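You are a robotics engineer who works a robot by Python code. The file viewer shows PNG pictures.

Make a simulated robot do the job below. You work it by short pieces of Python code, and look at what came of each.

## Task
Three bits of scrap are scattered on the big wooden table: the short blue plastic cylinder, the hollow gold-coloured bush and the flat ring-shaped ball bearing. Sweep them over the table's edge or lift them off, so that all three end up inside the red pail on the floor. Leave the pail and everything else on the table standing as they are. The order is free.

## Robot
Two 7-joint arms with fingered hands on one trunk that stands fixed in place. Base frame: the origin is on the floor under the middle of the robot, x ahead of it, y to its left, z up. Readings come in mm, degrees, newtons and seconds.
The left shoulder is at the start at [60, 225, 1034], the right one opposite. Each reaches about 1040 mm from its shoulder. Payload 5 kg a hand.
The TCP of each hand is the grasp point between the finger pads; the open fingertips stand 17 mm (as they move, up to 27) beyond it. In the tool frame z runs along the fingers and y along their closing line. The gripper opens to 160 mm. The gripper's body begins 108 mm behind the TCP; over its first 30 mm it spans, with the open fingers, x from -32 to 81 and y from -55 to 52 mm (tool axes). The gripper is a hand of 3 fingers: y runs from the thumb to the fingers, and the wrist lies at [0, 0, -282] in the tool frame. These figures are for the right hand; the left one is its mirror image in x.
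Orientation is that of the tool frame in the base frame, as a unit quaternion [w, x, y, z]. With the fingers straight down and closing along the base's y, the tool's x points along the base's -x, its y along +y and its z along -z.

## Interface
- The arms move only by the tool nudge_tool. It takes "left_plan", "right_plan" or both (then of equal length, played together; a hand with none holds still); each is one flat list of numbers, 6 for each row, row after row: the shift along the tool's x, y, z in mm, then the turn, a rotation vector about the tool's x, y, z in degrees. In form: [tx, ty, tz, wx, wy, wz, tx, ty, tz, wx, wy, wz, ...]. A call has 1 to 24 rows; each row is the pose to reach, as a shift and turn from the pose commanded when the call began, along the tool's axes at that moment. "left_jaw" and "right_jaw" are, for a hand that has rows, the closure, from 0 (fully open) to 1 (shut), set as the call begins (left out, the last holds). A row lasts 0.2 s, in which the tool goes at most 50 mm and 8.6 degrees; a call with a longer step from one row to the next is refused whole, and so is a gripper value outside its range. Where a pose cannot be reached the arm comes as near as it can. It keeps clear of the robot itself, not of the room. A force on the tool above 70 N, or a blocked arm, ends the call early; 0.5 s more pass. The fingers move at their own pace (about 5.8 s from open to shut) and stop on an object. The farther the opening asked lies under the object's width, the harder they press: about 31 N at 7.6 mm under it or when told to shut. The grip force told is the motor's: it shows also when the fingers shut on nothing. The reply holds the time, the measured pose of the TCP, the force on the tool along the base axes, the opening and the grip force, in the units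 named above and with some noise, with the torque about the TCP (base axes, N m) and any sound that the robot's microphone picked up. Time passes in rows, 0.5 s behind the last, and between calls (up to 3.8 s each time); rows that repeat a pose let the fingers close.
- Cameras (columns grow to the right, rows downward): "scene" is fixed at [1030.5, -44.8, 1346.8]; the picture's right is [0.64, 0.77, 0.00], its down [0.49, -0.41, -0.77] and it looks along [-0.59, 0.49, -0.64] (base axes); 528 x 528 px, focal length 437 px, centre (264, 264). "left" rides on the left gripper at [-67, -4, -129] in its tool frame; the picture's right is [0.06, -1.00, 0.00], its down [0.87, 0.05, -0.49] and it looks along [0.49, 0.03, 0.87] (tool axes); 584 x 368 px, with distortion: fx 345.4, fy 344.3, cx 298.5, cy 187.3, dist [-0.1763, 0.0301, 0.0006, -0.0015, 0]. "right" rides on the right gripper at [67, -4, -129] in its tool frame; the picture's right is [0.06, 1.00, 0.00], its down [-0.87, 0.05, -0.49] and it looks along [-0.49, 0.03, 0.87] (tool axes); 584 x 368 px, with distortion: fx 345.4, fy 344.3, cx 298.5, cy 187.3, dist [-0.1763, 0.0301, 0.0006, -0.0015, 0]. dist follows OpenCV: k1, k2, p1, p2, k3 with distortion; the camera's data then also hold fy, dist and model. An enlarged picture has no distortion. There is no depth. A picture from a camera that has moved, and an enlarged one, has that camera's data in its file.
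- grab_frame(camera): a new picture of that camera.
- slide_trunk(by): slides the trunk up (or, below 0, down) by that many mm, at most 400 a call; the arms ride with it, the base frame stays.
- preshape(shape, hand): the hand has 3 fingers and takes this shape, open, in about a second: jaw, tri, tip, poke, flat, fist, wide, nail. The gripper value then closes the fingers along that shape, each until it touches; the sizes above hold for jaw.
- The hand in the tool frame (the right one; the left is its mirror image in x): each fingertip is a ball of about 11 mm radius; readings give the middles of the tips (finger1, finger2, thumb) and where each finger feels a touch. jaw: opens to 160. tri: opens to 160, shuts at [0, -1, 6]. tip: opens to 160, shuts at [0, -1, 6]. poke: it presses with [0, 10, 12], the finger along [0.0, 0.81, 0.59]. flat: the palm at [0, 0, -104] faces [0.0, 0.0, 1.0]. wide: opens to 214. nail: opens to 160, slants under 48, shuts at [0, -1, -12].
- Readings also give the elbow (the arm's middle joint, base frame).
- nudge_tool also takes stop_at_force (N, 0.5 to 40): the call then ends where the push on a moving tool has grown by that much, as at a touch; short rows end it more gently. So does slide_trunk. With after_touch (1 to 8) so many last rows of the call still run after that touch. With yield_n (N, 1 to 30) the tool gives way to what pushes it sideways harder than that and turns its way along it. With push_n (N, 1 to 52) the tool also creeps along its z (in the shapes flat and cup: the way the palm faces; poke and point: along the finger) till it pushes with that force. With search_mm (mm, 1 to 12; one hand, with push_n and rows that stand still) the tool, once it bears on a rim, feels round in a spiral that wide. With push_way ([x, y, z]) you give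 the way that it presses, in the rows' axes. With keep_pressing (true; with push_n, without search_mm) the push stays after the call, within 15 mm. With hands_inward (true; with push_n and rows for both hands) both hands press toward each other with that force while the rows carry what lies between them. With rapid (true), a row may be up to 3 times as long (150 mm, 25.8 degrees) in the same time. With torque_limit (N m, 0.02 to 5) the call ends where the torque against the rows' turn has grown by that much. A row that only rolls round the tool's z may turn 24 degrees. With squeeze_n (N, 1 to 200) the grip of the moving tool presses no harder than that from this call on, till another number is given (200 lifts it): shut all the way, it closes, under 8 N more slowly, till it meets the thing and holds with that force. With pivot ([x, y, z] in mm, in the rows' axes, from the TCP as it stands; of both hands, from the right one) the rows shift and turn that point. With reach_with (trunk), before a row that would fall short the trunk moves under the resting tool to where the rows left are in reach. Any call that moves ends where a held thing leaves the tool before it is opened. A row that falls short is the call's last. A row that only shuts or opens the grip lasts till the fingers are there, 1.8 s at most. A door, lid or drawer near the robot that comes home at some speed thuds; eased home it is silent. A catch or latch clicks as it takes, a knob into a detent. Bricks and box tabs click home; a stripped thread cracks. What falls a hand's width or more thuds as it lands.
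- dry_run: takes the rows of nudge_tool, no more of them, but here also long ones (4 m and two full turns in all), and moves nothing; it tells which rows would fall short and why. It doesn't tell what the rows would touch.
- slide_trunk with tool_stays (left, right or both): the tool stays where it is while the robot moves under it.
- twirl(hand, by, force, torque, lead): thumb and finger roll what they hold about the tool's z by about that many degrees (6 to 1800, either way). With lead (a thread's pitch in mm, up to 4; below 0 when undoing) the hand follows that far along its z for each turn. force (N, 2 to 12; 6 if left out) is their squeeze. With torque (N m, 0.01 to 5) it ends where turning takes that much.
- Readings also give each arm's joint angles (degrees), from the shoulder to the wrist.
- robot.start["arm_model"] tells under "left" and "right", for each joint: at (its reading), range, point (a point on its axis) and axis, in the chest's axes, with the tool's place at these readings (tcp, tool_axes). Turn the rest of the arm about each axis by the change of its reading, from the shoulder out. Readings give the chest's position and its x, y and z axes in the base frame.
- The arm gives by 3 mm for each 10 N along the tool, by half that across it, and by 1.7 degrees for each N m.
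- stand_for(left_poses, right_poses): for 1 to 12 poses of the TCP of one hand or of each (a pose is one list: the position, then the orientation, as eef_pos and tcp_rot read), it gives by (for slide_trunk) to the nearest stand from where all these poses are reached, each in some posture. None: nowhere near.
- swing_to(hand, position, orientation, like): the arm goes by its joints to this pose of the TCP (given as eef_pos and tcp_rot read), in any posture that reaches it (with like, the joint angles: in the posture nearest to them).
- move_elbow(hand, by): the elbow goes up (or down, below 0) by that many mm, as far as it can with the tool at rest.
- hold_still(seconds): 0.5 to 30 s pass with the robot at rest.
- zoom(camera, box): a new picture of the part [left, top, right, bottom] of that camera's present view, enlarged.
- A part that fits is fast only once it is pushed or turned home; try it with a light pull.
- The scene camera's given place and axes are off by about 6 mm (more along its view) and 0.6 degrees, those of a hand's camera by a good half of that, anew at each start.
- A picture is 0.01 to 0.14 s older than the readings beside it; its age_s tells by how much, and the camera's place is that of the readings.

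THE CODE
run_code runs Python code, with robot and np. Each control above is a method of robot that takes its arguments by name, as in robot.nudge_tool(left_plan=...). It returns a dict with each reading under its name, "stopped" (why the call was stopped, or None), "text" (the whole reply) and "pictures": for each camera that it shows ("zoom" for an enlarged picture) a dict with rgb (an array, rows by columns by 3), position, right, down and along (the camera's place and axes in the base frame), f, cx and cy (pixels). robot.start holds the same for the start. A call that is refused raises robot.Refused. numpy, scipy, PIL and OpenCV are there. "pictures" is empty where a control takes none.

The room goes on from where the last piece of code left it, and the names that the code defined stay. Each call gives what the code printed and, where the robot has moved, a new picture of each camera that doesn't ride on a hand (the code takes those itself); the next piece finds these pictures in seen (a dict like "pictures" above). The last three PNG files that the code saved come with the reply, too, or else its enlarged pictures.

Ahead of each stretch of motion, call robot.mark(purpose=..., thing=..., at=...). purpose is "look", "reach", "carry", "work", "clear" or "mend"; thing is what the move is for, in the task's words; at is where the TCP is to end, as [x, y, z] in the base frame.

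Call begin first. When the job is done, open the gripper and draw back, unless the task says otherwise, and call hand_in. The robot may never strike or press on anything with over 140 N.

Request:
begin()

```text
The code runs in /workdir/runs/start0.
time: 0.0
left_eef_pos: [332.2, 487.8, 1047.0]
left_tcp_rot: [0.0, 0.0, 1.0, 0.001]
left_contact_force: [0.0, 0.4, 0.0]
left_moment: [0.03, -0.01, -0.03]
left_gripper_width: 160.1
left_gripper_force: 0.1
left_shape: jaw
left_fingertips: [[-15.2, 92.0, 5.8], [15.3, 91.2, 6.7], [-0.4, -92.1, 5.6]]
left_joint angles: [32.1, -12.0, 3.3, 113.8, -41.5, 82.0, 42.8]
left_elbow: [22.1, 337.3, 1420.1]
right_eef_pos: [526.8, 78.1, 1070.7]
right_tcp_rot: [0.001, 0.0, 1.0, 0.0]
right_contact_force: [-0.2, -0.1, 0.3]
right_moment: [0.05, -0.02, 0.01]
right_gripper_width: 160.0
right_gripper_force: 0.0
right_shape: jaw
right_fingertips: [[14.9, 89.8, 7.9], [-14.0, 90.1, 7.3], [0.4, -92.2, 5.1]]
right_joint angles: [-35.1, 36.6, 8.3, 77.0, -49.5, 97.5, -71.8]
right_elbow: [276.3, -177.3, 1370.2]
trunk travel left (down, up): [-422.0, 168.0]
chest position: [-0.0, 0.5, 1033.9]
chest axes: [[1.0, 0.0004, -0.0001], [-0.0004, 1.0, -0.0001], [0.0001, 0.0001, 1.0]]
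at 0 s; pictures: scene
```

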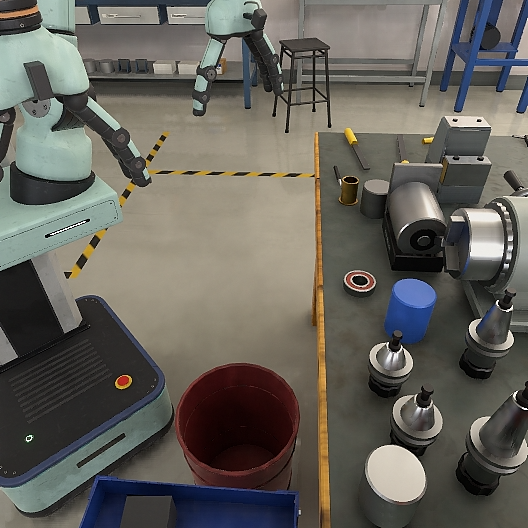

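```python
from PIL import Image
import json
print({k:v for k,v in robot.start.items() if k not in('pictures','text')})
def save(p,name,s=1):
    im=Image.fromarray(p['rgb'])
    if s!=1: im=im.resize((int(im.width*s),int(im.height*s)),Image.LANCZOS)
    im.save(name)
sc=robot.start['pictures']['scene']
print({k:v for k,v in sc.items() if k!='rgb'})
save(sc,'s.png',2)
for h in('left','right'):
    r=robot.grab_frame(camera=h); p=r['pictures'][h]; print({k:v for k,v in p.items() if k!='rgb'}); save(p,h+'.png',1.6)
```

```text
{'stopped': None, 'time': 0.0, 'left_eef_pos': [332.2, 487.8, 1047.0], 'left_tcp_rot': [0.0, 0.0, 1.0, 0.001], 'left_contact_force': [0.0, 0.4, 0.0], 'left_moment': [0.03, -0.01, -0.03], 'left_gripper_width': 160.1, 'left_gripper_force': 0.1, 'left_shape': 'jaw', 'left_fingertips': [[-15.2, 92.0, 5.8], [15.3, 91.2, 6.7], [-0.4, -92.1, 5.6]], 'left_joint angles': [32.1, -12.0, 3.3, 113.8, -41.5, 82.0, 42.8], 'left_elbow': [22.1, 337.3, 1420.1], 'right_eef_pos': [526.8, 78.1, 1070.7], 'right_tcp_rot': [0.001, 0.0, 1.0, 0.0], 'right_contact_force': [-0.2, -0.1, 0.3], 'right_moment': [0.05, -0.02, 0.01], 'right_gripper_width': 160.0, 'right_gripper_force': 0.0, 'right_shape': 'jaw', 'right_fingertips': [[14.9, 89.8, 7.9], [-14.0, 90.1, 7.3], [0.4, -92.2, 5.1]], 'right_joint angles': [-35.1, 36.6, 8.3, 77.0, -49.5, 97.5, -71.8], 'right_elbow': [276.3, -177.3, 1370.2], 'trunk travel left (down, up)': [-422.0, 168.0], 'chest position': [-0.0, 0.5, 1033.9], 'chest axes': [[1.0, 0.0004, -0.0001], [-0.0004, 1.0, -0.0001], [0.0001, 0.0001, 1.0]], 'arm_model': {'left': {'at': [32.14, -12.04, 3.35, 113.81, -41.48, 81.97, 42.82], 'range': [[-129.0, 129.0], [-84.0, 118.0], [-147.0, 147.0], [2.0, 147.0], [-164.0, 164.0], [-164.0, 164.0], [-172.0, 172.0]], 'point': [[60.0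, 166.2, -160.3], [59.9, 224.7, 0.1], [38.7, 252.5, 115.4], [22.4, 337.4, 385.8], [126.4, 396.2, 380.3], [332.0, 486.6, 295.0], [332.1, 486.6, 225.0]], 'axis': [[0.0, 0.3428, 0.9394], [-0.532, 0.7954, -0.2903], [0.1766, -0.231, -0.9568], [-0.4828, 0.8268, -0.2888], [-0.8561, -0.3759, 0.3548], [-0.6354, 0.5883, 0.5002], [-0.0001, -0.0001, 1.0]], 'slides': [False, False, False, False, False, False, False], 'tcp': [332.1, 486.6, 13.3], 'tool_axes': [[-1.0, -0.0002, -0.0001], [-0.0002, 1.0, 0.0001], [0.0001, 0.0001, -1.0]]}, 'right': {'at': [-35.06, 36.63, 8.26, 76.97, -49.53, 97.48, -71.78], 'range': [[-129.0, 129.0], [-84.0, 118.0], [-147.0, 147.0], [2.0, 147.0], [-164.0, 164.0], [-164.0, 164.0], [-172.0, 172.0]], 'point': [[60.0, -166.4, -160.4], [59.9, -224.9, 0.1], [118.8, -219.3, 105.1], [278.2, -177.3, 336.1], [366.7, -99.2, 355.1], [526.0, 76.9, 318.6], [526.0, 77.0, 248.6]], 'axis': [[0.0, 0.343, -0.9393], [-0.5745, 0.7689, 0.2807], [0.4884, 0.0467, 0.8714], [-0.6629, 0.6692, 0.3356], [0.663, 0.733, -0.1521], [-0.2701, 0.823, -0.4998], [0.0002, 0.0005, -1.0]], 'slides': [False, False, False, False, False, False, False], 'tcp': [526.0, 77.1, 36.8], 'tool_axes': [[-1.0, 0.0007, -0.0002], [0.0007, 1.0, 0.0005], [0.0002, 0.0005, -1.0]]}}}
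{'position': array([1030.5,  -44.8, 1346.8]), 'right': array([0.6397, 0.7686, 0.    ]), 'down': array([ 0.4917, -0.4092, -0.7686]), 'along': array([-0.5908,  0.4917, -0.6397]), 'f': 436.7, 'cx': 264.0, 'cy': 264.0, 'age_s': 0.082}
{'position': array([ 398.7,  483.2, 1176.5]), 'right': array([-6.060e-02, -9.982e-01,  4.000e-04]), 'down': array([-0.8693,  0.0529,  0.4915]), 'along': array([-0.4906,  0.0294, -0.8709]), 'f': 345.4, 'cx': 298.5, 'cy': 187.3, 'fy': 344.3, 'dist': array([-0.1763,  0.0301,  0.0006, -0.0015,  0.    ]), 'model': 'radial', 'age_s': 0.103}
{'position': array([ 460.7,   73.5, 1199.5]), 'right': array([-6.240e-02,  9.981e-01, -4.000e-04]), 'down': array([0.8694, 0.0545, 0.491 ]), 'along': array([ 0.49  ,  0.0303, -0.8712]), 'f': 345.4, 'cx': 298.5, 'cy': 187.3, 'fy': 344.3, 'dist': array([-0.1763,  0.0301,  0.0006, -0.0015,  0.    ]), 'model': 'radial', 'age_s': 0.107}
at 0 s; pictures: s.png, left.png, right.png
```

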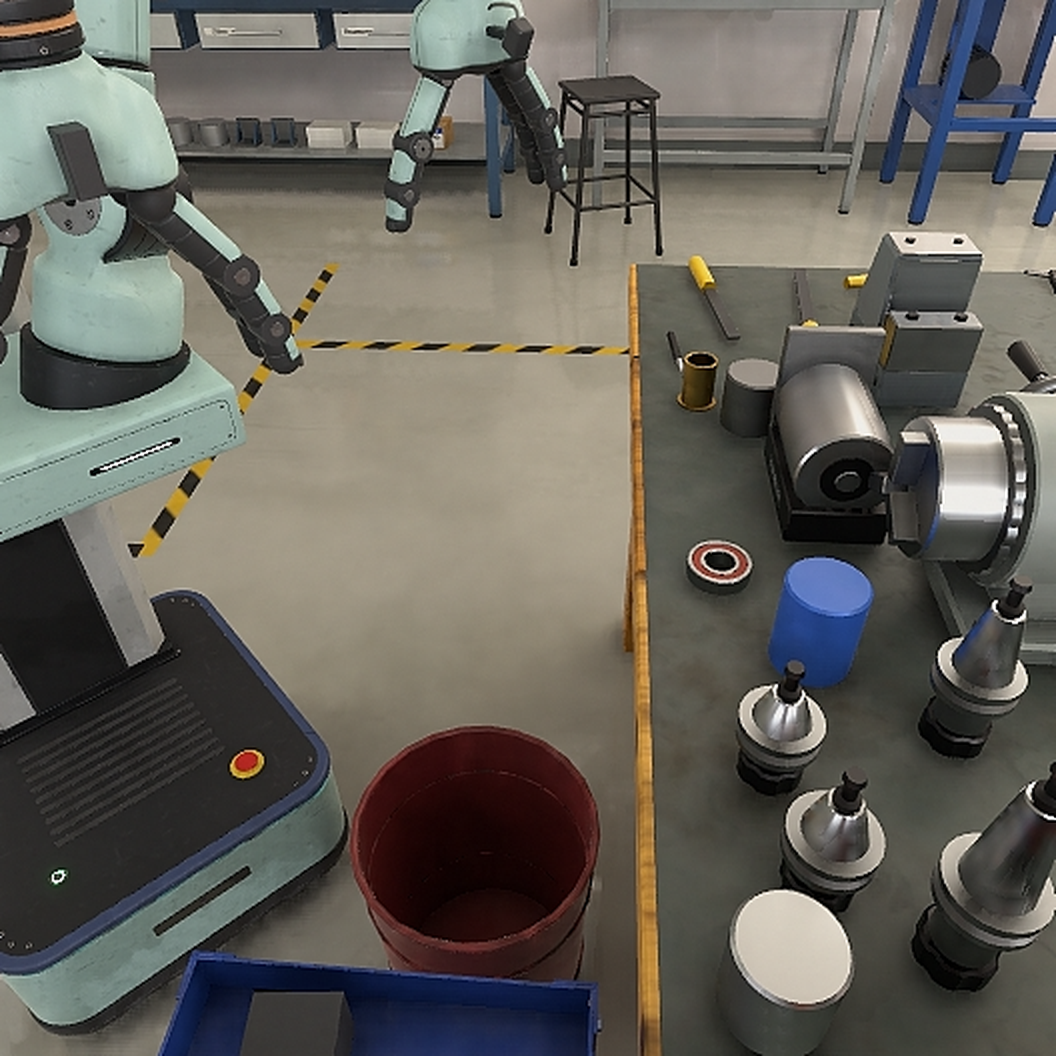

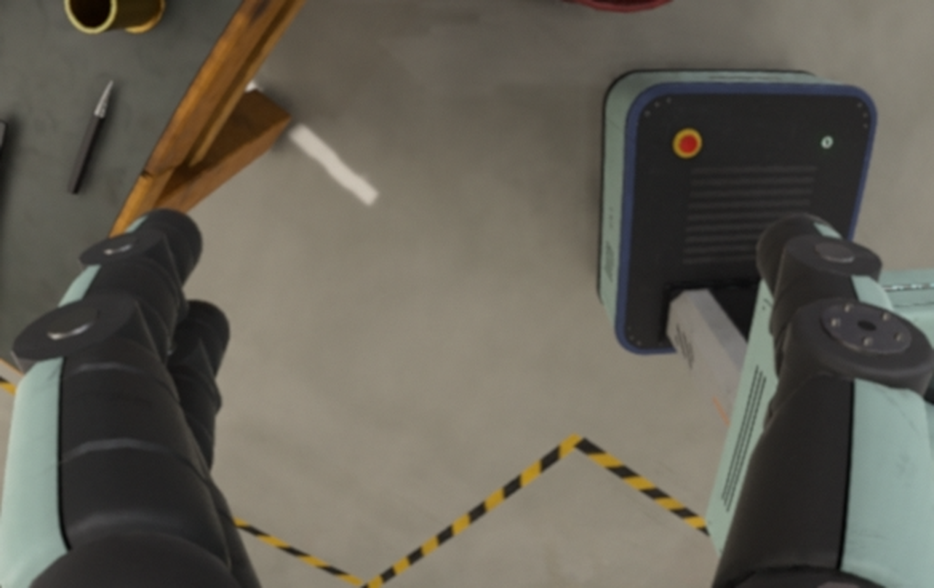

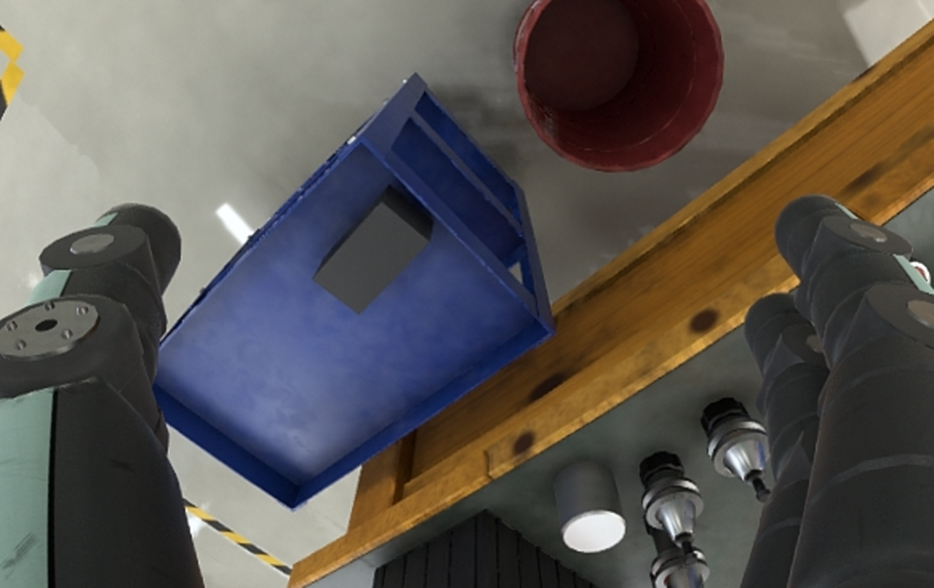

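```python
import cv2
L0=robot.grab_frame(camera='left')['pictures']['left']; R0=robot.grab_frame(camera='right')['pictures']['right']
def zoom(cam,box,name):
    r=robot.zoom(camera=cam,box=box); p=r['pictures']['zoom']; save(p,name); print(name,p['rgb'].shape,{k:v for k,v in p.items() if k!='rgb'}); return p
zb=zoom('scene',[310,140,410,240],'zb.png')
zc=zoom('scene',[330,250,450,370],'zc.png')
zl=zoom('left',[10,0,130,120],'zl.png')
```

```text
zb.png (528, 528, 3) {'position': array([1030.5,  -44.8, 1346.8]), 'right': array([0.6397, 0.7686, 0.    ]), 'down': array([ 0.4917, -0.4092, -0.7686]), 'along': array([-0.5908,  0.4917, -0.6397]), 'f': 2305.9, 'cx': -242.9, 'cy': 654.7, 'age_s': 0.082}
zc.png (528, 528, 3) {'position': array([1030.5,  -44.8, 1346.8]), 'right': array([0.6397, 0.7686, 0.    ]), 'down': array([ 0.4917, -0.4092, -0.7686]), 'along': array([-0.5908,  0.4917, -0.6397]), 'f': 1921.6, 'cx': -290.4, 'cy': 61.6, 'age_s': 0.082}
zl.png (372, 584, 3) {'position': array([ 398.7,  483.2, 1176.5]), 'right': array([-6.060e-02, -9.982e-01,  4.000e-04]), 'down': array([-0.8693,  0.0529,  0.4915]), 'along': array([-0.4906,  0.0294, -0.8709]), 'f': 786.5, 'cx': 862.3, 'cy': 533.9, 'age_s': 0.103}
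at 0 s; pictures: zb.png, zc.png, zl.png
```

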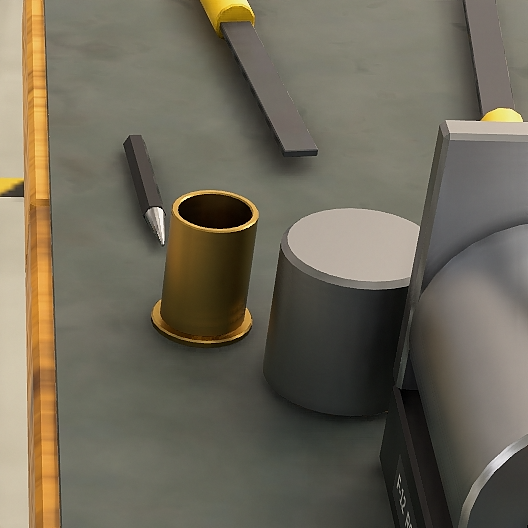

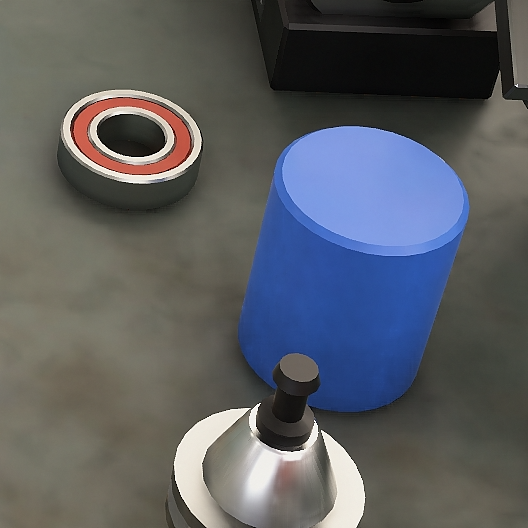

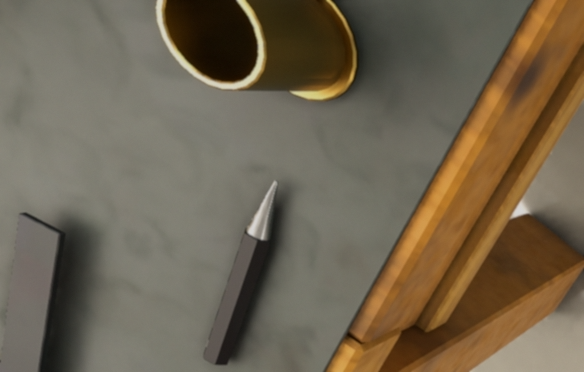

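```python
def ray(p,u,v):
    fy=p.get('fy',p['f'])
    if 'dist' in p and p['dist'] is not None:
        K=np.array([[p['f'],0,p['cx']],[0,fy,p['cy']],[0,0,1]])
        x,y=cv2.undistortPointsIter(np.array([[[u,v]]],float),K,np.array(p['dist'],float),None,None,(3,100,1e-9))[0,0]
    else: x=(u-p['cx'])/p['f']; y=(v-p['cy'])/fy
    d=x*np.array(p['right'])+y*np.array(p['down'])+np.array(p['along']); return np.array(p['position'],float),d/np.linalg.norm(d)
def tri(*rs):
    A=np.zeros((3,3));b=np.zeros(3)
    for o,d in rs:
        M=np.eye(3)-np.outer(d,d);A+=M;b+=M@o
    X=np.linalg.solve(A,b); return X.round(1),[round(float(np.linalg.norm(np.cross(X-o,d))),1) for o,d in rs]
def onz(p,u,v,z):
    o,d=ray(p,u,v); return o+d*(z-o[2])/d[2]
def proj(p,X):
    X=np.atleast_2d(X).astype(float)-np.array(p['position']); c=np.stack([X@p['right'],X@p['down'],X@p['along']],1)
    fy=p.get('fy',p['f']);K=np.array([[p['f'],0,p['cx']],[0,fy,p['cy']],[0,0,1]])
    d=np.array(p['dist'],float) if p.get('dist') is not None else np.zeros(5)
    return cv2.projectPoints(c,np.zeros(3),np.zeros(3),K,d)[0][:,0]
print('punch tip',tri(ray(zb,163,244),ray(zl,275,181)))
print('punch end',tri(ray(zb,134,138),ray(zl,215,360)))
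print('file',tri(ray(zb,316,151),ray(zl,22,213)),tri(ray(zb,283,152),ray(zl,62,233)))
print('bush top',tri(ray(zb,216,211),ray(zl,211,22)))
print('table notch',tri(ray(zb,50,199),ray(zl,349,335)))
print('white top',tri(ray(sc,395.5,473),ray(R0,370.6,332)))
print('holder1 top',tri(ray(zc,296,368),ray(R0,763/1.6,497/1.6)))
zr=zoom('right',[320,220,520,368],'zr.png')
zp=zoom('right',[290,0,480,120],'zp.png')
zs=zoom('scene',[165,350,315,500],'zs.png')
```

```text
punch tip (array([377.5, 764.2, 766.5]), [0.9, 0.9])
punch end (array([295.6, 829.8, 770.9]), [0.7, 0.7])
file (array([372. , 885.7, 774.8]), [0.1, 0.1]) (array([362.1, 871. , 775.3]), [0.3, 0.3])
bush top (array([435.7, 726.7, 822.7]), [0.4, 0.4])
table notch (array([301.8, 761.1, 760.9]), [0.7, 0.7])
white top (array([946.5, 227.3, 827.4]), [0.2, 0.2])
holder1 top (array([835.2, 362.1, 877.4]), [0.1, 0.1])
zr.png (372, 584, 3) {'position': array([ 460.7,   73.5, 1199.5]), 'right': array([-6.240e-02,  9.981e-01, -4.000e-04]), 'down': array([0.8694, 0.0545, 0.491 ]), 'along': array([ 0.49  ,  0.0303, -0.8712]), 'f': 724.2, 'cx': -1.0, 'cy': -69.0, 'age_s': 0.107}
zp.png (372, 584, 3) {'position': array([ 460.7,   73.5, 1199.5]), 'right': array([-6.240e-02,  9.981e-01, -4.000e-04]), 'down': array([0.8694, 0.0545, 0.491 ]), 'along': array([ 0.49  ,  0.0303, -0.8712]), 'f': 888.8, 'cx': 38.7, 'cy': 547.0, 'age_s': 0.107}
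zs.png (528, 528, 3) {'position': array([1030.5,  -44.8, 1346.8]), 'right': array([0.6397, 0.7686, 0.    ]), 'down': array([ 0.4917, -0.4092, -0.7686]), 'along': array([-0.5908,  0.4917, -0.6397]), 'f': 1537.3, 'cx': 348.5, 'cy': -302.7, 'age_s': 0.082}
at 0 s; pictures: zr.png, zp.png, zs.png
```

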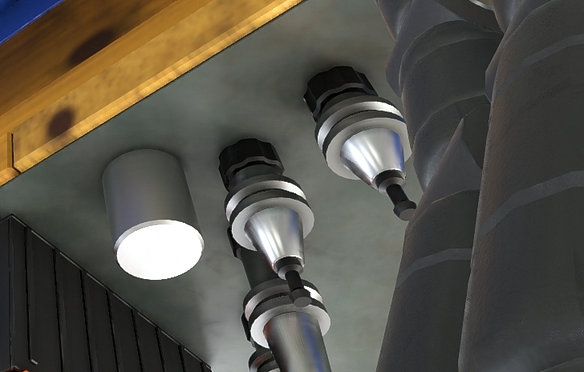

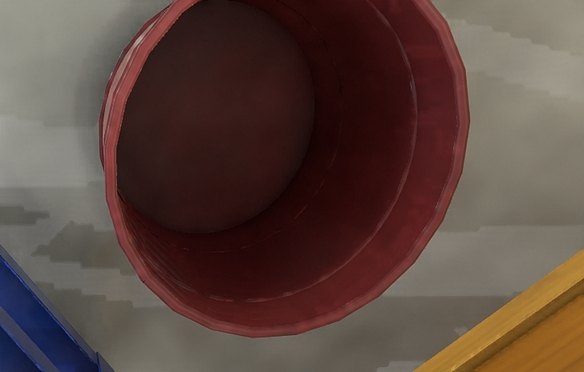

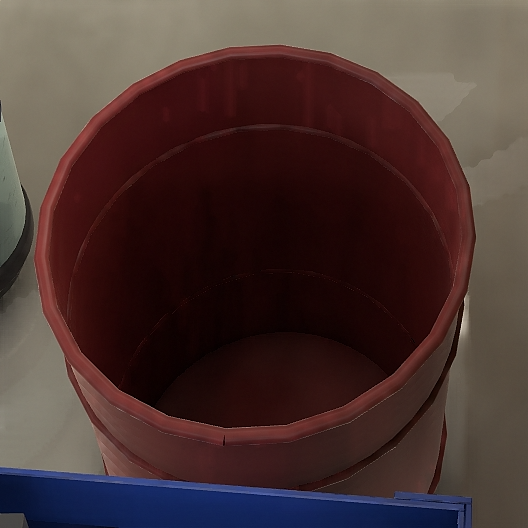

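```python
from scipy.optimize import least_squares
def circ(P):
    P=np.array(P)[:,:2]; A=np.c_[2*P,np.ones(len(P))]; s=np.linalg.lstsq(A,(P**2).sum(1),rcond=None)[0]; r=np.sqrt(s[2]+s[0]**2+s[1]**2)
    return np.round([s[0],s[1],r,np.std(np.linalg.norm(P-s[:2],axis=1))],1)
def cz(p,pts,z): return circ([onz(p,u,v,z) for u,v in pts])
rs=[(35,255),(60,162),(130,87),(225,47),(330,53),(415,100),(470,187),(475,250),(447,333),(380,398),(290,437),(200,440),(120,405),(55,335)]
rp=[(104,150),(115,235),(170,308),(260,337),(340,320),(420,255),(460,175),(469,110),(450,30),(115,90),(150,30)]
for z in (300,330,360,390,420,450): print(z,cz(zs,rs,z),cz(zp,rp,z))
print('bottom',cz(zp,[(315,110),(300,170),(250,220),(190,233),(130,210),(300,50)],10))
bt=[(172,211),(216,190),(259,212),(216,233),(185,196),(247,226)]
print('bush top',cz(zb,bt,822.7))
bb=[(152,317),(165,336),(202,346),(238,338),(252,322)]
for z in(760,765,770): print('bush bottom',z,cz(zb,bb,z))
ct=[(274,178),(300,137),(355,126),(430,152),(469,208),(445,244),(390,256),(315,232)]
cb=[(239,335),(250,368),(350,412),(395,401),(417,375)]
for z in(760,765,770): print('cyl bottom',z,cz(zc,cb,z))
for z in(830,840,850): print('cyl top',z,cz(zc,ct,z))
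bet=[(61,132),(80,100),(125,89),(180,108),(202,145),(185,174),(140,184),(85,166)]
beb=[(58,160),(80,192),(135,210),(180,200),(198,175)]
for z in(760,765,770): print('bear bottom',z,cz(zc,beb,z))
for z in(775,780,785): print('bear top',z,cz(zc,bet,z))
for uv in[(316,135),(316,200),(318,300),(319,400),(319,527)]: print('edge',onz(sc,*uv,762).round())
# top view
big=robot.zoom(camera='scene',box=[200,100,528,428])['pictures']['zoom']
def topview(p,z,x0,x1,y0,y1,s=1.2):
    W=int((y1-y0)*s);H=int((x1-x0)*s)
    ys=y1-np.arange(W)/s;xs=x1-np.arange(H)/s
    X,Y=np.meshgrid(xs,ys,indexing='ij');uv=proj(p,np.c_[X.ravel(),Y.ravel(),np.full(X.size,z)]).reshape(H,W,2).astype(np.float32)
    im=cv2.remap(p['rgb'],uv[...,0],uv[...,1],cv2.INTER_CUBIC)
    for x in range(int(np.ceil(x0/100))*100,x1,100): cv2.line(im,(0,int((x1-x)*s)),(W,int((x1-x)*s)),(0,255,255),1);cv2.putText(im,f'x{x}',(2,int((x1-x)*s)-2),0,.45,(255,255,0))
    for y in range(int(np.ceil(y0/100))*100,y1,100): cv2.line(im,(int((y1-y)*s),0),(int((y1-y)*s),H),(0,255,255),1);cv2.putText(im,f'y{y}',(int((y1-y)*s)+2,12),0,.45,(255,255,0))
    return im
Image.fromarray(topview(big,765,250,1050,200,1000)).save('top.png'); save(big,'big.png',2)
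```

```text
300 [494.9 310.7 164.7   0.9] [538.6 306.8 168.3   0.6]
330 [510.3 300.5 159.9   0.9] [536.  299.  162.7   0.6]
360 [525.6 290.3 155.2   0.9] [533.4 291.3 157.1   0.6]
390 [541.  280.1 150.5   0.8] [530.8 283.5 151.5   0.6]
420 [556.3 269.9 145.8   0.8] [528.2 275.7 145.8   0.6]
450 [571.7 259.7 141.1   0.8] [5.256e+02 2.679e+02 1.402e+02 5.000e-01]
bottom [529.5 280.4 130.    1.7]
bush top [435.6 725.8  19.7   0.8]
bush bottom 760 [4.312e+02 7.322e+02 2.380e+01 7.000e-01]
bush bottom 765 [4.363e+02 7.255e+02 2.360e+01 7.000e-01]
bush bottom 770 [4.414e+02 7.189e+02 2.340e+01 7.000e-01]
cyl bottom 760 [7.866e+02 4.840e+02 3.550e+01 4.000e-01]
cyl bottom 765 [7.887e+02 4.795e+02 3.520e+01 4.000e-01]
cyl bottom 770 [7.908e+02 4.750e+02 3.490e+01 4.000e-01]
cyl top 830 [7.773e+02 5.008e+02 3.650e+01 2.000e-01]
cyl top 840 [7.822e+02 4.902e+02 3.580e+01 2.000e-01]
cyl top 850 [7.871e+02 4.796e+02 3.510e+01 2.000e-01]
bear bottom 760 [6.627e+02 5.056e+02 3.120e+01 1.000e-01]
bear bottom 765 [6.658e+02 5.009e+02 3.090e+01 1.000e-01]
bear bottom 770 [6.690e+02 4.962e+02 3.060e+01 1.000e-01]
bear top 775 [6.619e+02 5.061e+02 3.120e+01 3.000e-01]
bear top 780 [6.651e+02 5.013e+02 3.090e+01 3.000e-01]
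bear top 785 [6.683e+02 4.965e+02 3.060e+01 3.000e-01]
edge [ 95. 953. 762.]
edge [380. 669. 762.]
edge [639. 415. 762.]
edge [793. 262. 762.]
edge [917. 137. 762.]
at 0 s; pictures: top.png, big.png
```

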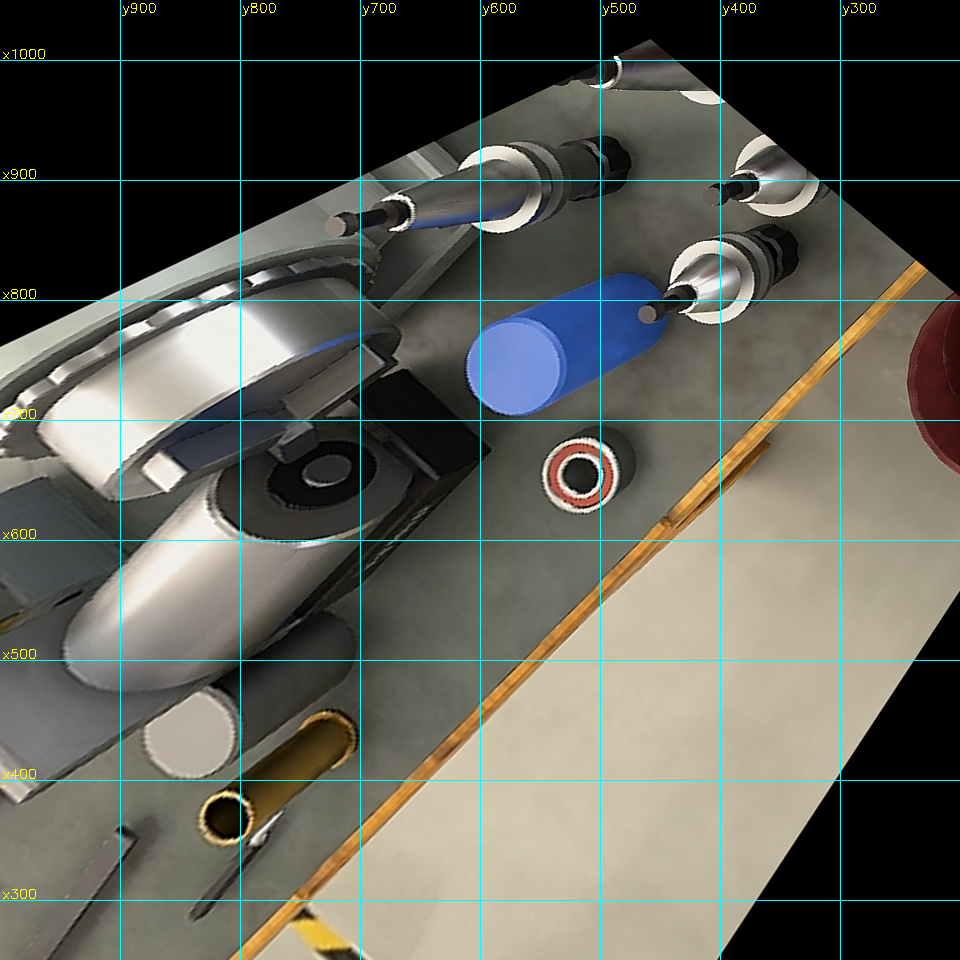

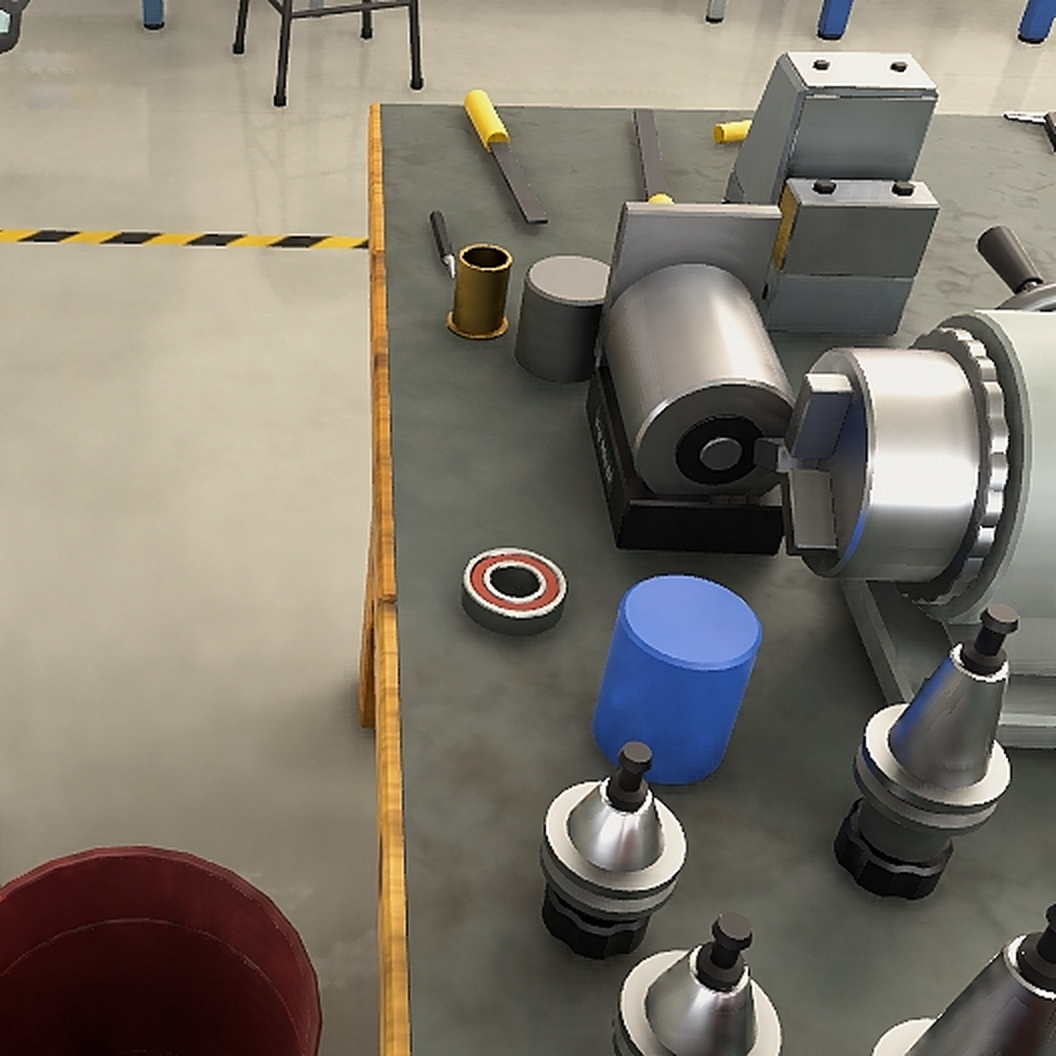

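```python
zd=zoom('scene',[378,180,528,350],'zd.png'); save(zd,'zd.png',2)
ze=zoom('scene',[340,130,480,280],'ze.png'); save(ze,'ze.png',2)
```

```text
zd.png (528, 528, 3) {'position': array([1030.5,  -44.8, 1346.8]), 'right': array([0.6397, 0.7686, 0.    ]), 'down': array([ 0.4917, -0.4092, -0.7686]), 'along': array([-0.5908,  0.4917, -0.6397]), 'f': 1356.4, 'cx': -292.0, 'cy': 260.9, 'age_s': 0.082}
ze.png (528, 528, 3) {'position': array([1030.5,  -44.8, 1346.8]), 'right': array([0.6397, 0.7686, 0.    ]), 'down': array([ 0.4917, -0.4092, -0.7686]), 'along': array([-0.5908,  0.4917, -0.6397]), 'f': 1537.3, 'cx': -249.9, 'cy': 471.7, 'age_s': 0.082}
at 0 s; pictures: zd.png, ze.png
```

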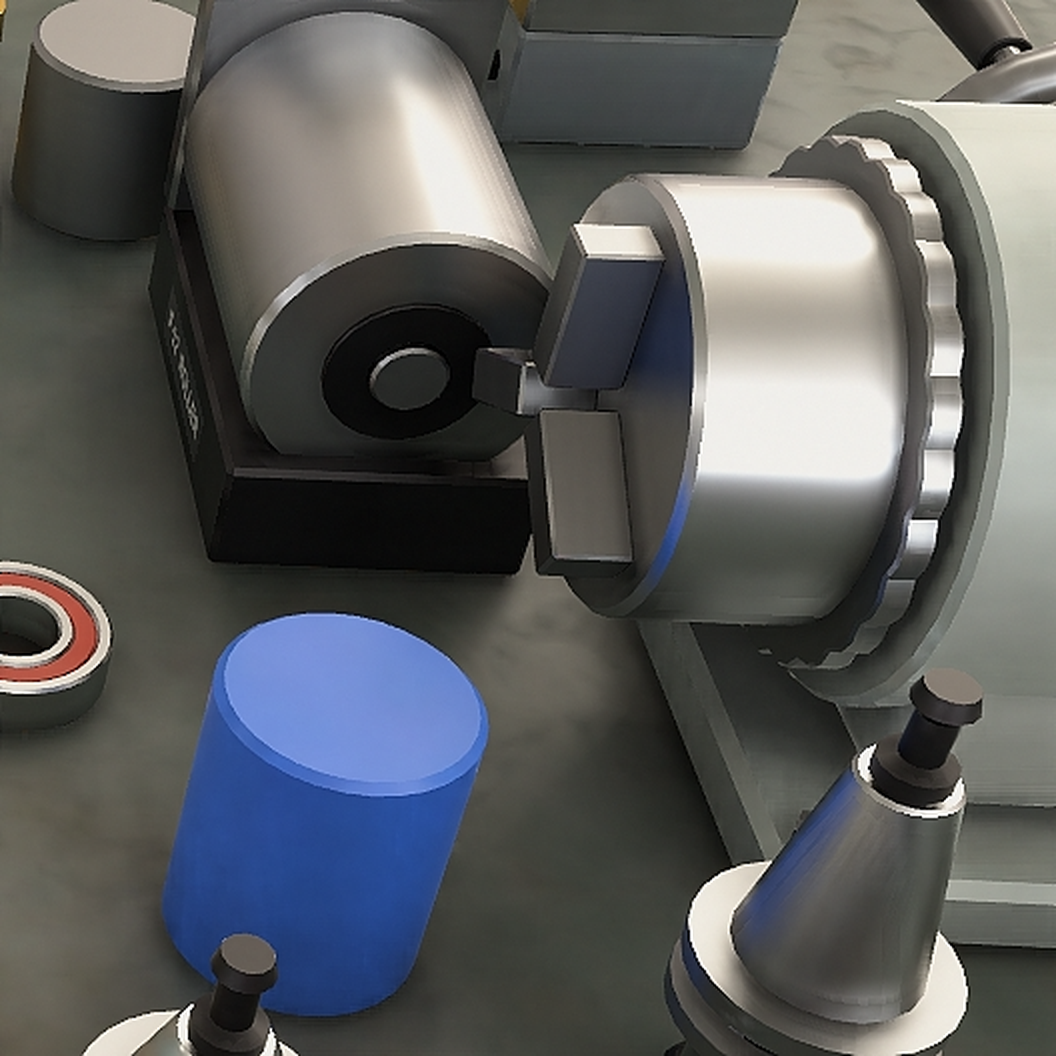

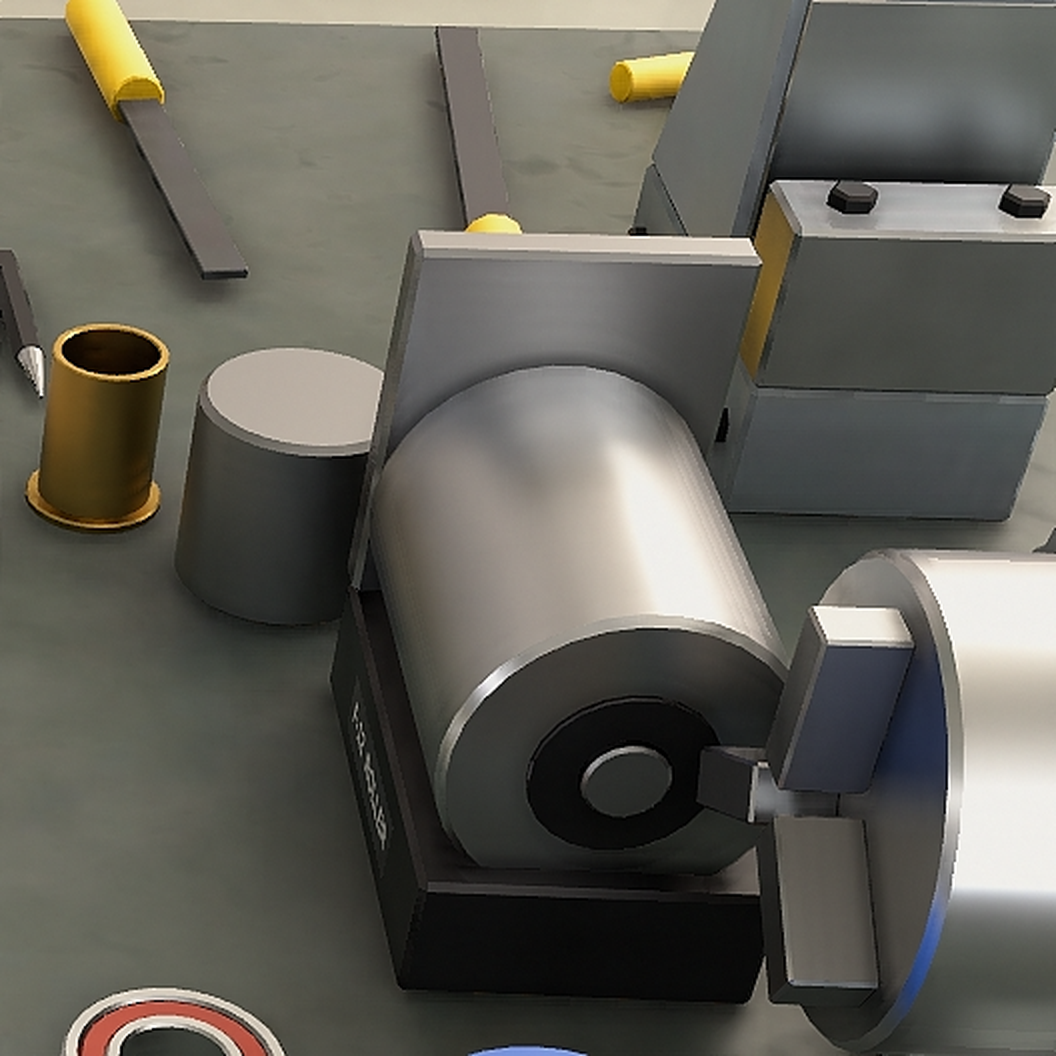

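```python
T=764
def height(p,u,v,xy):
    o,d=ray(p,u,v); t=((np.array(xy[:2])-o[:2])@d[:2])/(d[:2]@d[:2]); return (o+d*t).round(0)
a=onz(ze,331/2,680/2,T);b=onz(ze,400/2,988/2,T);c=onz(ze,748/2,1002/2,T);print('roller base',a.round(),b.round(),c.round())
h=height(ze,415/2,232/2,a);print('plate top',h, onz(ze,755/2,240/2,h[2]).round())
g=cz(ze,[(175/2,562/2),(200/2,600/2),(280/2,625/2),(335/2,619/2)],T);print('grey',g,height(ze,303/2,398/2,g))
print('div base',onz(zd,640/2,635/2,T).round(),onz(zd,730/2,860/2,T).round(),onz(zd,950/2,945/2,T).round(),onz(zd,1055/2,948/2,T).round())
# holder 3: flange dia 63
fl=[(688/2,920/2),(720/2,872/2),(968/2,990/2),(930/2,1040/2),(850/2,1046/2),(740/2,1000/2)]
for z in(810,820,830,840): print('h3 flange',z,cz(zd,fl,z))
print('h3 top',height(zd,950/2,690/2,(912,500)))
# chuck face centre for various heights
for z in(860,880,900,920): print(z,'face centre',onz(zd,620/2,395/2,z).round(),'tip',onz(zd,475/2,375/2,z).round(),'dist',np.linalg.norm(onz(zd,620/2,395/2,z)-zd['position']).round())
print('cart',tri(ray(sc,299,492),ray(R0,553/1.6,333/1.6)),tri(ray(sc,96,477),ray(R0,360/1.6,137/1.6)))
```

```text
roller base [563. 701. 764.] [675. 592. 764.] [744. 664. 764.]
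plate top [561. 700. 925.] [628. 773. 925.]
grey [508.6 737.8  33.3   0. ] [508. 737. 832.]
div base [786. 668. 764.] [856. 599. 764.] [914. 617. 764.] [933. 639. 764.]
h3 flange 810 [9.030e+02 5.385e+02 3.320e+01 5.000e-01]
h3 flange 820 [9.054e+02 5.277e+02 3.260e+01 5.000e-01]
h3 flange 830 [9.078e+02 5.168e+02 3.200e+01 5.000e-01]
h3 flange 840 [9.102e+02 5.059e+02 3.130e+01 5.000e-01]
h3 top [910. 500. 931.]
860 face centre [765. 642. 860.] tip [731. 618. 860.] dist 883.0
880 face centre [775. 614. 880.] tip [744. 590. 880.] dist 847.0
900 face centre [786. 586. 900.] tip [756. 563. 900.] dist 810.0
920 face centre [797. 557. 920.] tip [768. 536. 920.] dist 774.0
cart (array([831.8, 192.8, 615.5]), [1.0, 1.0]) (array([598.9, -45.6, 612.3]), [1.9, 1.9])
at 0 s; pictures: none, as the robot has not moved
```

```python
from scipy.spatial.transform import Rotation as Rot, Slerp
from scipy.ndimage import gaussian_filter1d
def q2R(q): return Rot.from_quat([q[1],q[2],q[3],q[0]])
def R2q(R): q=R.as_quat(); return [float(q[3]),float(q[0]),float(q[1]),float(q[2])]
Rdown=Rot.from_matrix(np.diag([-1.,1,-1]))
def ori(yaw,tilt): return Rot.from_euler('z',yaw,degrees=True)*Rot.from_euler('y',-tilt,degrees=True)*Rdown
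cmd={'p':np.array(robot.start['left_eef_pos']),'R':q2R(robot.start['left_tcp_rot'])}
last=robot.start
def path(wps,p0=None,R0=None,v=44,w=7.5,blend=35,acc=14):
    P=[cmd['p'] if p0 is None else np.array(p0,float)]+[np.array(a,float) for a,_ in wps]
    Rs=[cmd['R'] if R0 is None else R0]+[b for _,b in wps]
    seg=[max(np.linalg.norm(P[i+1]-P[i]),np.degrees((Rs[i].inv()*Rs[i+1]).magnitude())*v/w,1e-3) for i in range(len(wps))]
    S=np.r_[0,np.cumsum(seg)];N=max(int(S[-1]),4)+1;s=np.linspace(0,S[-1],N)
    rv=np.array([(Rs[0].inv()*r).as_rotvec() for r in Rs]);D=np.c_[np.array(P),rv]
    D=np.stack([np.interp(s,S,D[:,k]) for k in range(6)],1)
    if len(wps)>1 and blend:
        m=min(N-1,int(4*blend));E=np.r_[2*D[0]-D[m:0:-1],D,2*D[-1]-D[-2:-m-2:-1]];D=gaussian_filter1d(E,blend,axis=0,mode='nearest')[m:m+N]
    n=1
    while True:
        st=np.array([min(v,acc*(i+1),acc*(n-i)*0.8) for i in range(n)])
        if st.sum()>=S[-1]: break
        n+=1
    ss=np.cumsum(st)/st.sum()*S[-1]
    Q=np.stack([np.interp(ss,s,D[:,k]) for k in range(6)],1)
    out=[(q[:3],Rs[0]*Rot.from_rotvec(q[3:])) for q in Q]; out[-1]=(P[-1],Rs[-1]); return out
def rows(poses):
    o=[]
    for p,R in poses: o+=list(cmd['R'].inv().apply(np.array(p)-cmd['p']))+list(np.degrees((cmd['R'].inv()*R).as_rotvec()))
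    return [float(round(x,3)) for x in o]
def show(r):
    for k in r:
        if k.startswith('left') or k in('stopped','time','right_eef_pos','chest position') or 'sound' in k: print(k,r[k])
def run(poses,jaw=None,quiet=False,**kw):
    global last
    assert len(poses)<=24,len(poses)
    if jaw is not None: kw['left_jaw']=jaw
    r=robot.nudge_tool(left_plan=rows(poses),**kw); last=r
    if r['stopped']: cmd['p']=np.array(r['left_eef_pos']);cmd['R']=q2R(r['left_tcp_rot'])
    else: cmd['p']=np.array(poses[-1][0],float);cmd['R']=poses[-1][1]
    if not quiet: print(r['text'])
    return r
def dry(poses): print(robot.dry_run(left_plan=rows(poses))['text'])
Rb=ori(22,15); zb_=Rb.apply([0,0,1]); print(zb_)
gb=np.array([436,726,800.])-14*zb_; preb=gb-75*zb_
Rc=ori(52,28); zc_=Rc.apply([0,0,1]); gc=np.array([788,480,820.])-14*zc_
Rp=ori(40,0)
dry([(preb,Rb),(gb,Rb),(preb,Rb),((520,320,830),Rp),((525,297,600),Rp),((525,297,340),Rp),((525,297,830),Rp),(gc-100*zc_,Rc),(gc,Rc),((665,501,900),ori(52,0)),((665,501,790),ori(52,0))])
pp=path([(preb-70*zb_+[0,-15,0],Rb),(preb,Rb)]);print(len(pp),[p.round() for p,_ in pp])
```

```text
[ 0.23997284  0.09695532 -0.96592583]
every row is in reach
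left fingertips at the last pose, as now bent (base frame): [[602.0, 567.0, 784.0], [584.0, 544.0, 784.0], [737.0, 443.0, 785.0]]
10 [array([ 336.,  499., 1042.]), array([ 343.,  523., 1031.]), array([ 354.,  558., 1016.]), array([366., 594., 999.]), array([377., 631., 983.]), array([389., 665., 965.]), array([400., 693., 940.]), array([407., 707., 914.]), array([412., 714., 896.]), array([415., 717., 886.])]
at 0 s; pictures: scene
```

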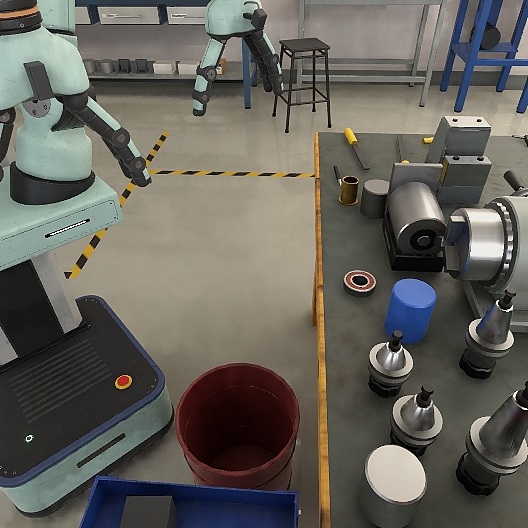

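```python
robot.mark(purpose='reach',thing='hollow gold-coloured bush',at=[float(x) for x in gb.round()])
r=run(pp,jaw=0.55)
print(r['pictures'].keys())
L1=robot.grab_frame(camera='left')['pictures']['left']; save(L1,'L1.png',2)
```

```text
time: 2.5
left_eef_pos: [413.2, 716.4, 883.6]
left_tcp_rot: [0.127, -0.188, 0.973, 0.025]
left_contact_force: [0.3, -0.8, -0.2]
left_moment: [-0.02, -0.01, -0.01]
left_gripper_width: 71.1
left_gripper_force: 0.0
left_shape: jaw
left_fingertips: [[-14.3, 46.5, 6.5], [15.2, 46.2, 6.6], [-0.3, -48.7, 4.6]]
left_joint angles: [44.9, 15.9, -11.3, 97.2, -11.0, 44.4, 42.5]
left_elbow: [157.8, 454.8, 1348.6]
right_eef_pos: [526.9, 78.2, 1070.6]
right_tcp_rot: [0.001, 0.0, 1.0, 0.0]
right_contact_force: [0.3, 0.1, 0.1]
right_moment: [-0.02, 0.03, -0.01]
right_gripper_width: 160.0
right_gripper_force: 0.0
right_shape: jaw
right_fingertips: [[14.9, 89.8, 7.9], [-14.0, 90.1, 7.3], [0.4, -92.2, 5.1]]
right_joint angles: [-35.1, 36.7, 8.3, 76.9, -49.5, 97.5, -71.8]
right_elbow: [276.3, -177.3, 1370.2]
left joints allow a turn about the tool's z of: [240.0, -230.0]
trunk travel left (down, up): [-422.0, 168.0]
chest position: [-0.0, 0.6, 1033.9]
chest axes: [[1.0, 0.0, -0.0001], [0.0, 1.0, -0.0002], [0.0001, 0.0002, 1.0]]
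dict_keys([])
at 2 s; pictures: scene, L1.png
```

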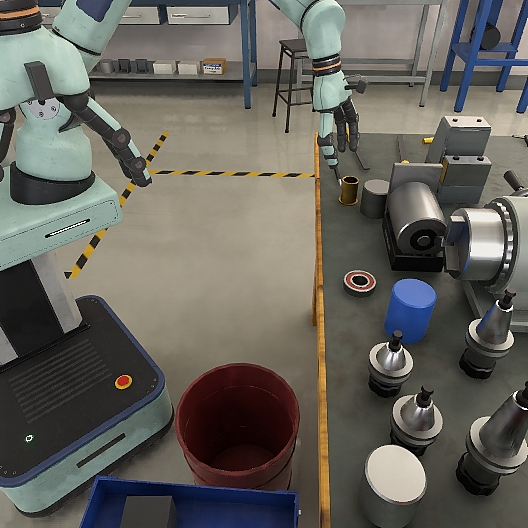

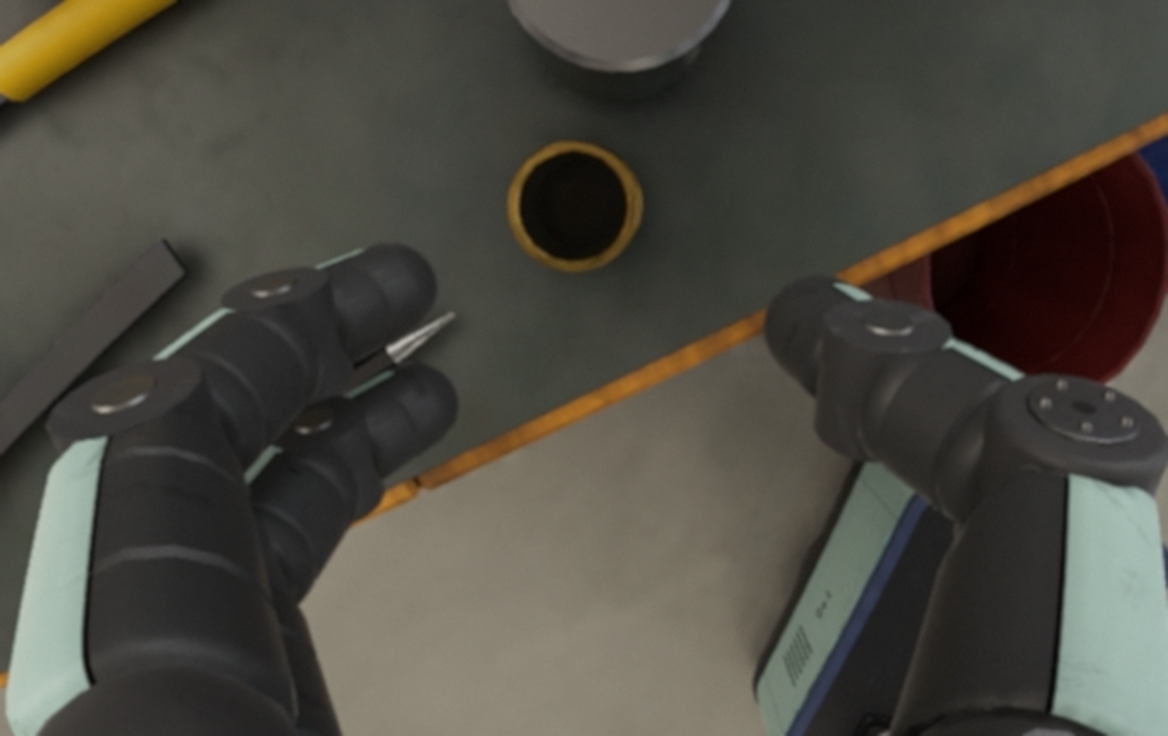

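```python
print(L1['position'])
print('bush',tri(ray(L1,573/2,206/2),ray(zb,216,211)),tri(ray(L1,573/2,206/2),ray(zl,211,22)))
print('punch tip',tri(ray(L1,454/2,315/2),ray(zb,163,244)),tri(ray(L1,454/2,315/2),ray(zl,275,181)))
print('notch',tri(ray(L1,415/2,478/2),ray(zb,50,199)),tri(ray(L1,415/2,478/2),ray(zl,349,335)))
print(cz(L1,[(507/2,205/2),(573/2,141/2),(638/2,206/2),(573/2,272/2)],823))
Rm=q2R(last['left_tcp_rot']);print(proj(L1,np.array(last['left_eef_pos'])+Rm.apply(last['left_fingertips']))*2)
print(cmd['p'])
```

```text
[ 442.1  725.  1025.8]
bush (array([434.2, 732.5, 819.5]), [2.7, 2.7]) (array([436.6, 734.3, 812.6]), [0.5, 0.5])
punch tip (array([378.8, 765.7, 765.4]), [2.8, 2.8]) (array([378.8, 768.5, 760.9]), [1.3, 1.3])
notch (array([302.6, 764.3, 757.9]), [3.7, 3.7]) (array([301. , 767.7, 750.7]), [1.4, 1.4])
[436.  734.   18.9   0. ]
[[382.69756549 282.05373806]
 [409.7551033  398.65228545]
 [825.53251648 320.57594617]]
[414.64241725 717.37097645 885.96739854]
at 2 s; pictures: none, as the robot has not moved
```

```python
gb=np.array([436,732,799.])-6*zb_
robot.mark(purpose='reach',thing='hollow gold-coloured bush',at=[float(x) for x in gb.round()])
r=run(path([(gb,Rb)],v=30,acc=12),quiet=True); show(r)
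if not r['stopped'] and np.linalg.norm(r['left_contact_force'])<4:
    r=run([(gb,Rb)],jaw=1.0,squeeze_n=15)
L2=robot.grab_frame(camera='left')['pictures']['left']; save(L2,'L2.png',2)
z=zoom('scene',[290,110,410,230],'z.png')
```

```text
stopped None
time 4.1
left_eef_pos [433.5, 729.7, 804.2]
left_tcp_rot [0.127, -0.188, 0.973, 0.025]
left_contact_force [0.1, -0.3, 0.0]
left_moment [0.03, 0.03, -0.02]
left_gripper_width 71.2
left_gripper_force 0.0
left_shape jaw
left_fingertips [[-14.3, 46.5, 6.5], [15.2, 46.2, 6.6], [-0.3, -48.7, 4.6]]
left_joint angles [47.2, 25.5, -10.2, 95.0, -5.7, 35.9, 42.3]
left_elbow [195.4, 492.6, 1301.6]
right_eef_pos [526.8, 78.2, 1070.6]
left joints allow a turn about the tool's z of [250.0, -200.0]
chest position [-0.0, 0.6, 1033.9]
time: 6.3
left_eef_pos: [432.0, 728.6, 802.5]
left_tcp_rot: [0.127, -0.188, 0.973, 0.025]
left_contact_force: [0.3, -1.0, 0.1]
left_mean force: [0.11, 0.05, -0.01]
left_moment: [0.02, -0.01, 0.0]
left_gripper_width: 30.4
left_gripper_force: 11.0
left_shape: jaw
left_fingertips: [[-14.5, 31.2, 6.9], [14.9, 25.2, 6.1], [0.1, -24.4, 4.6]]
left_touch: [[-10.7, 23.9, 5.8], [10.4, 18.6, 6.6], [-1.9, -14.8, 4.7]]
left_joint angles: [47.1, 25.4, -10.3, 95.2, -5.7, 35.8, 42.4]
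left_elbow: [197.5, 487.9, 1305.8]
right_eef_pos: [526.9, 78.2, 1070.6]
right_tcp_rot: [0.001, 0.0, 1.0, 0.0]
right_contact_force: [0.1, 0.1, 0.1]
right_mean force: [-0.19, -0.11, -0.01]
right_moment: [-0.03, 0.01, 0.02]
right_gripper_width: 160.0
right_gripper_force: 0.0
right_shape: jaw
right_fingertips: [[14.9, 89.8, 7.9], [-14.0, 90.1, 7.3], [0.4, -92.2, 5.1]]
right_joint angles: [-35.1, 36.7, 8.3, 76.9, -49.5, 97.5, -71.8]
right_elbow: [276.3, -177.3, 1370.2]
left joints allow a turn about the tool's z of: [250.0, -200.0]
trunk travel left (down, up): [-422.0, 168.0]
chest position: [-0.0, 0.6, 1033.9]
chest axes: [[1.0, -0.0001, -0.0001], [0.0001, 1.0, -0.0002], [0.0001, 0.0002, 1.0]]
z.png (528, 528, 3) {'position': array([1030.5,  -44.8, 1346.8]), 'right': array([0.6397, 0.7686, 0.    ]), 'down': array([ 0.4917, -0.4092, -0.7686]), 'along': array([-0.5908,  0.4917, -0.6397]), 'f': 1921.6, 'cx': -114.4, 'cy': 677.6, 'age_s': 0.087}
at 6 s; pictures: scene, L2.png, z.png
```

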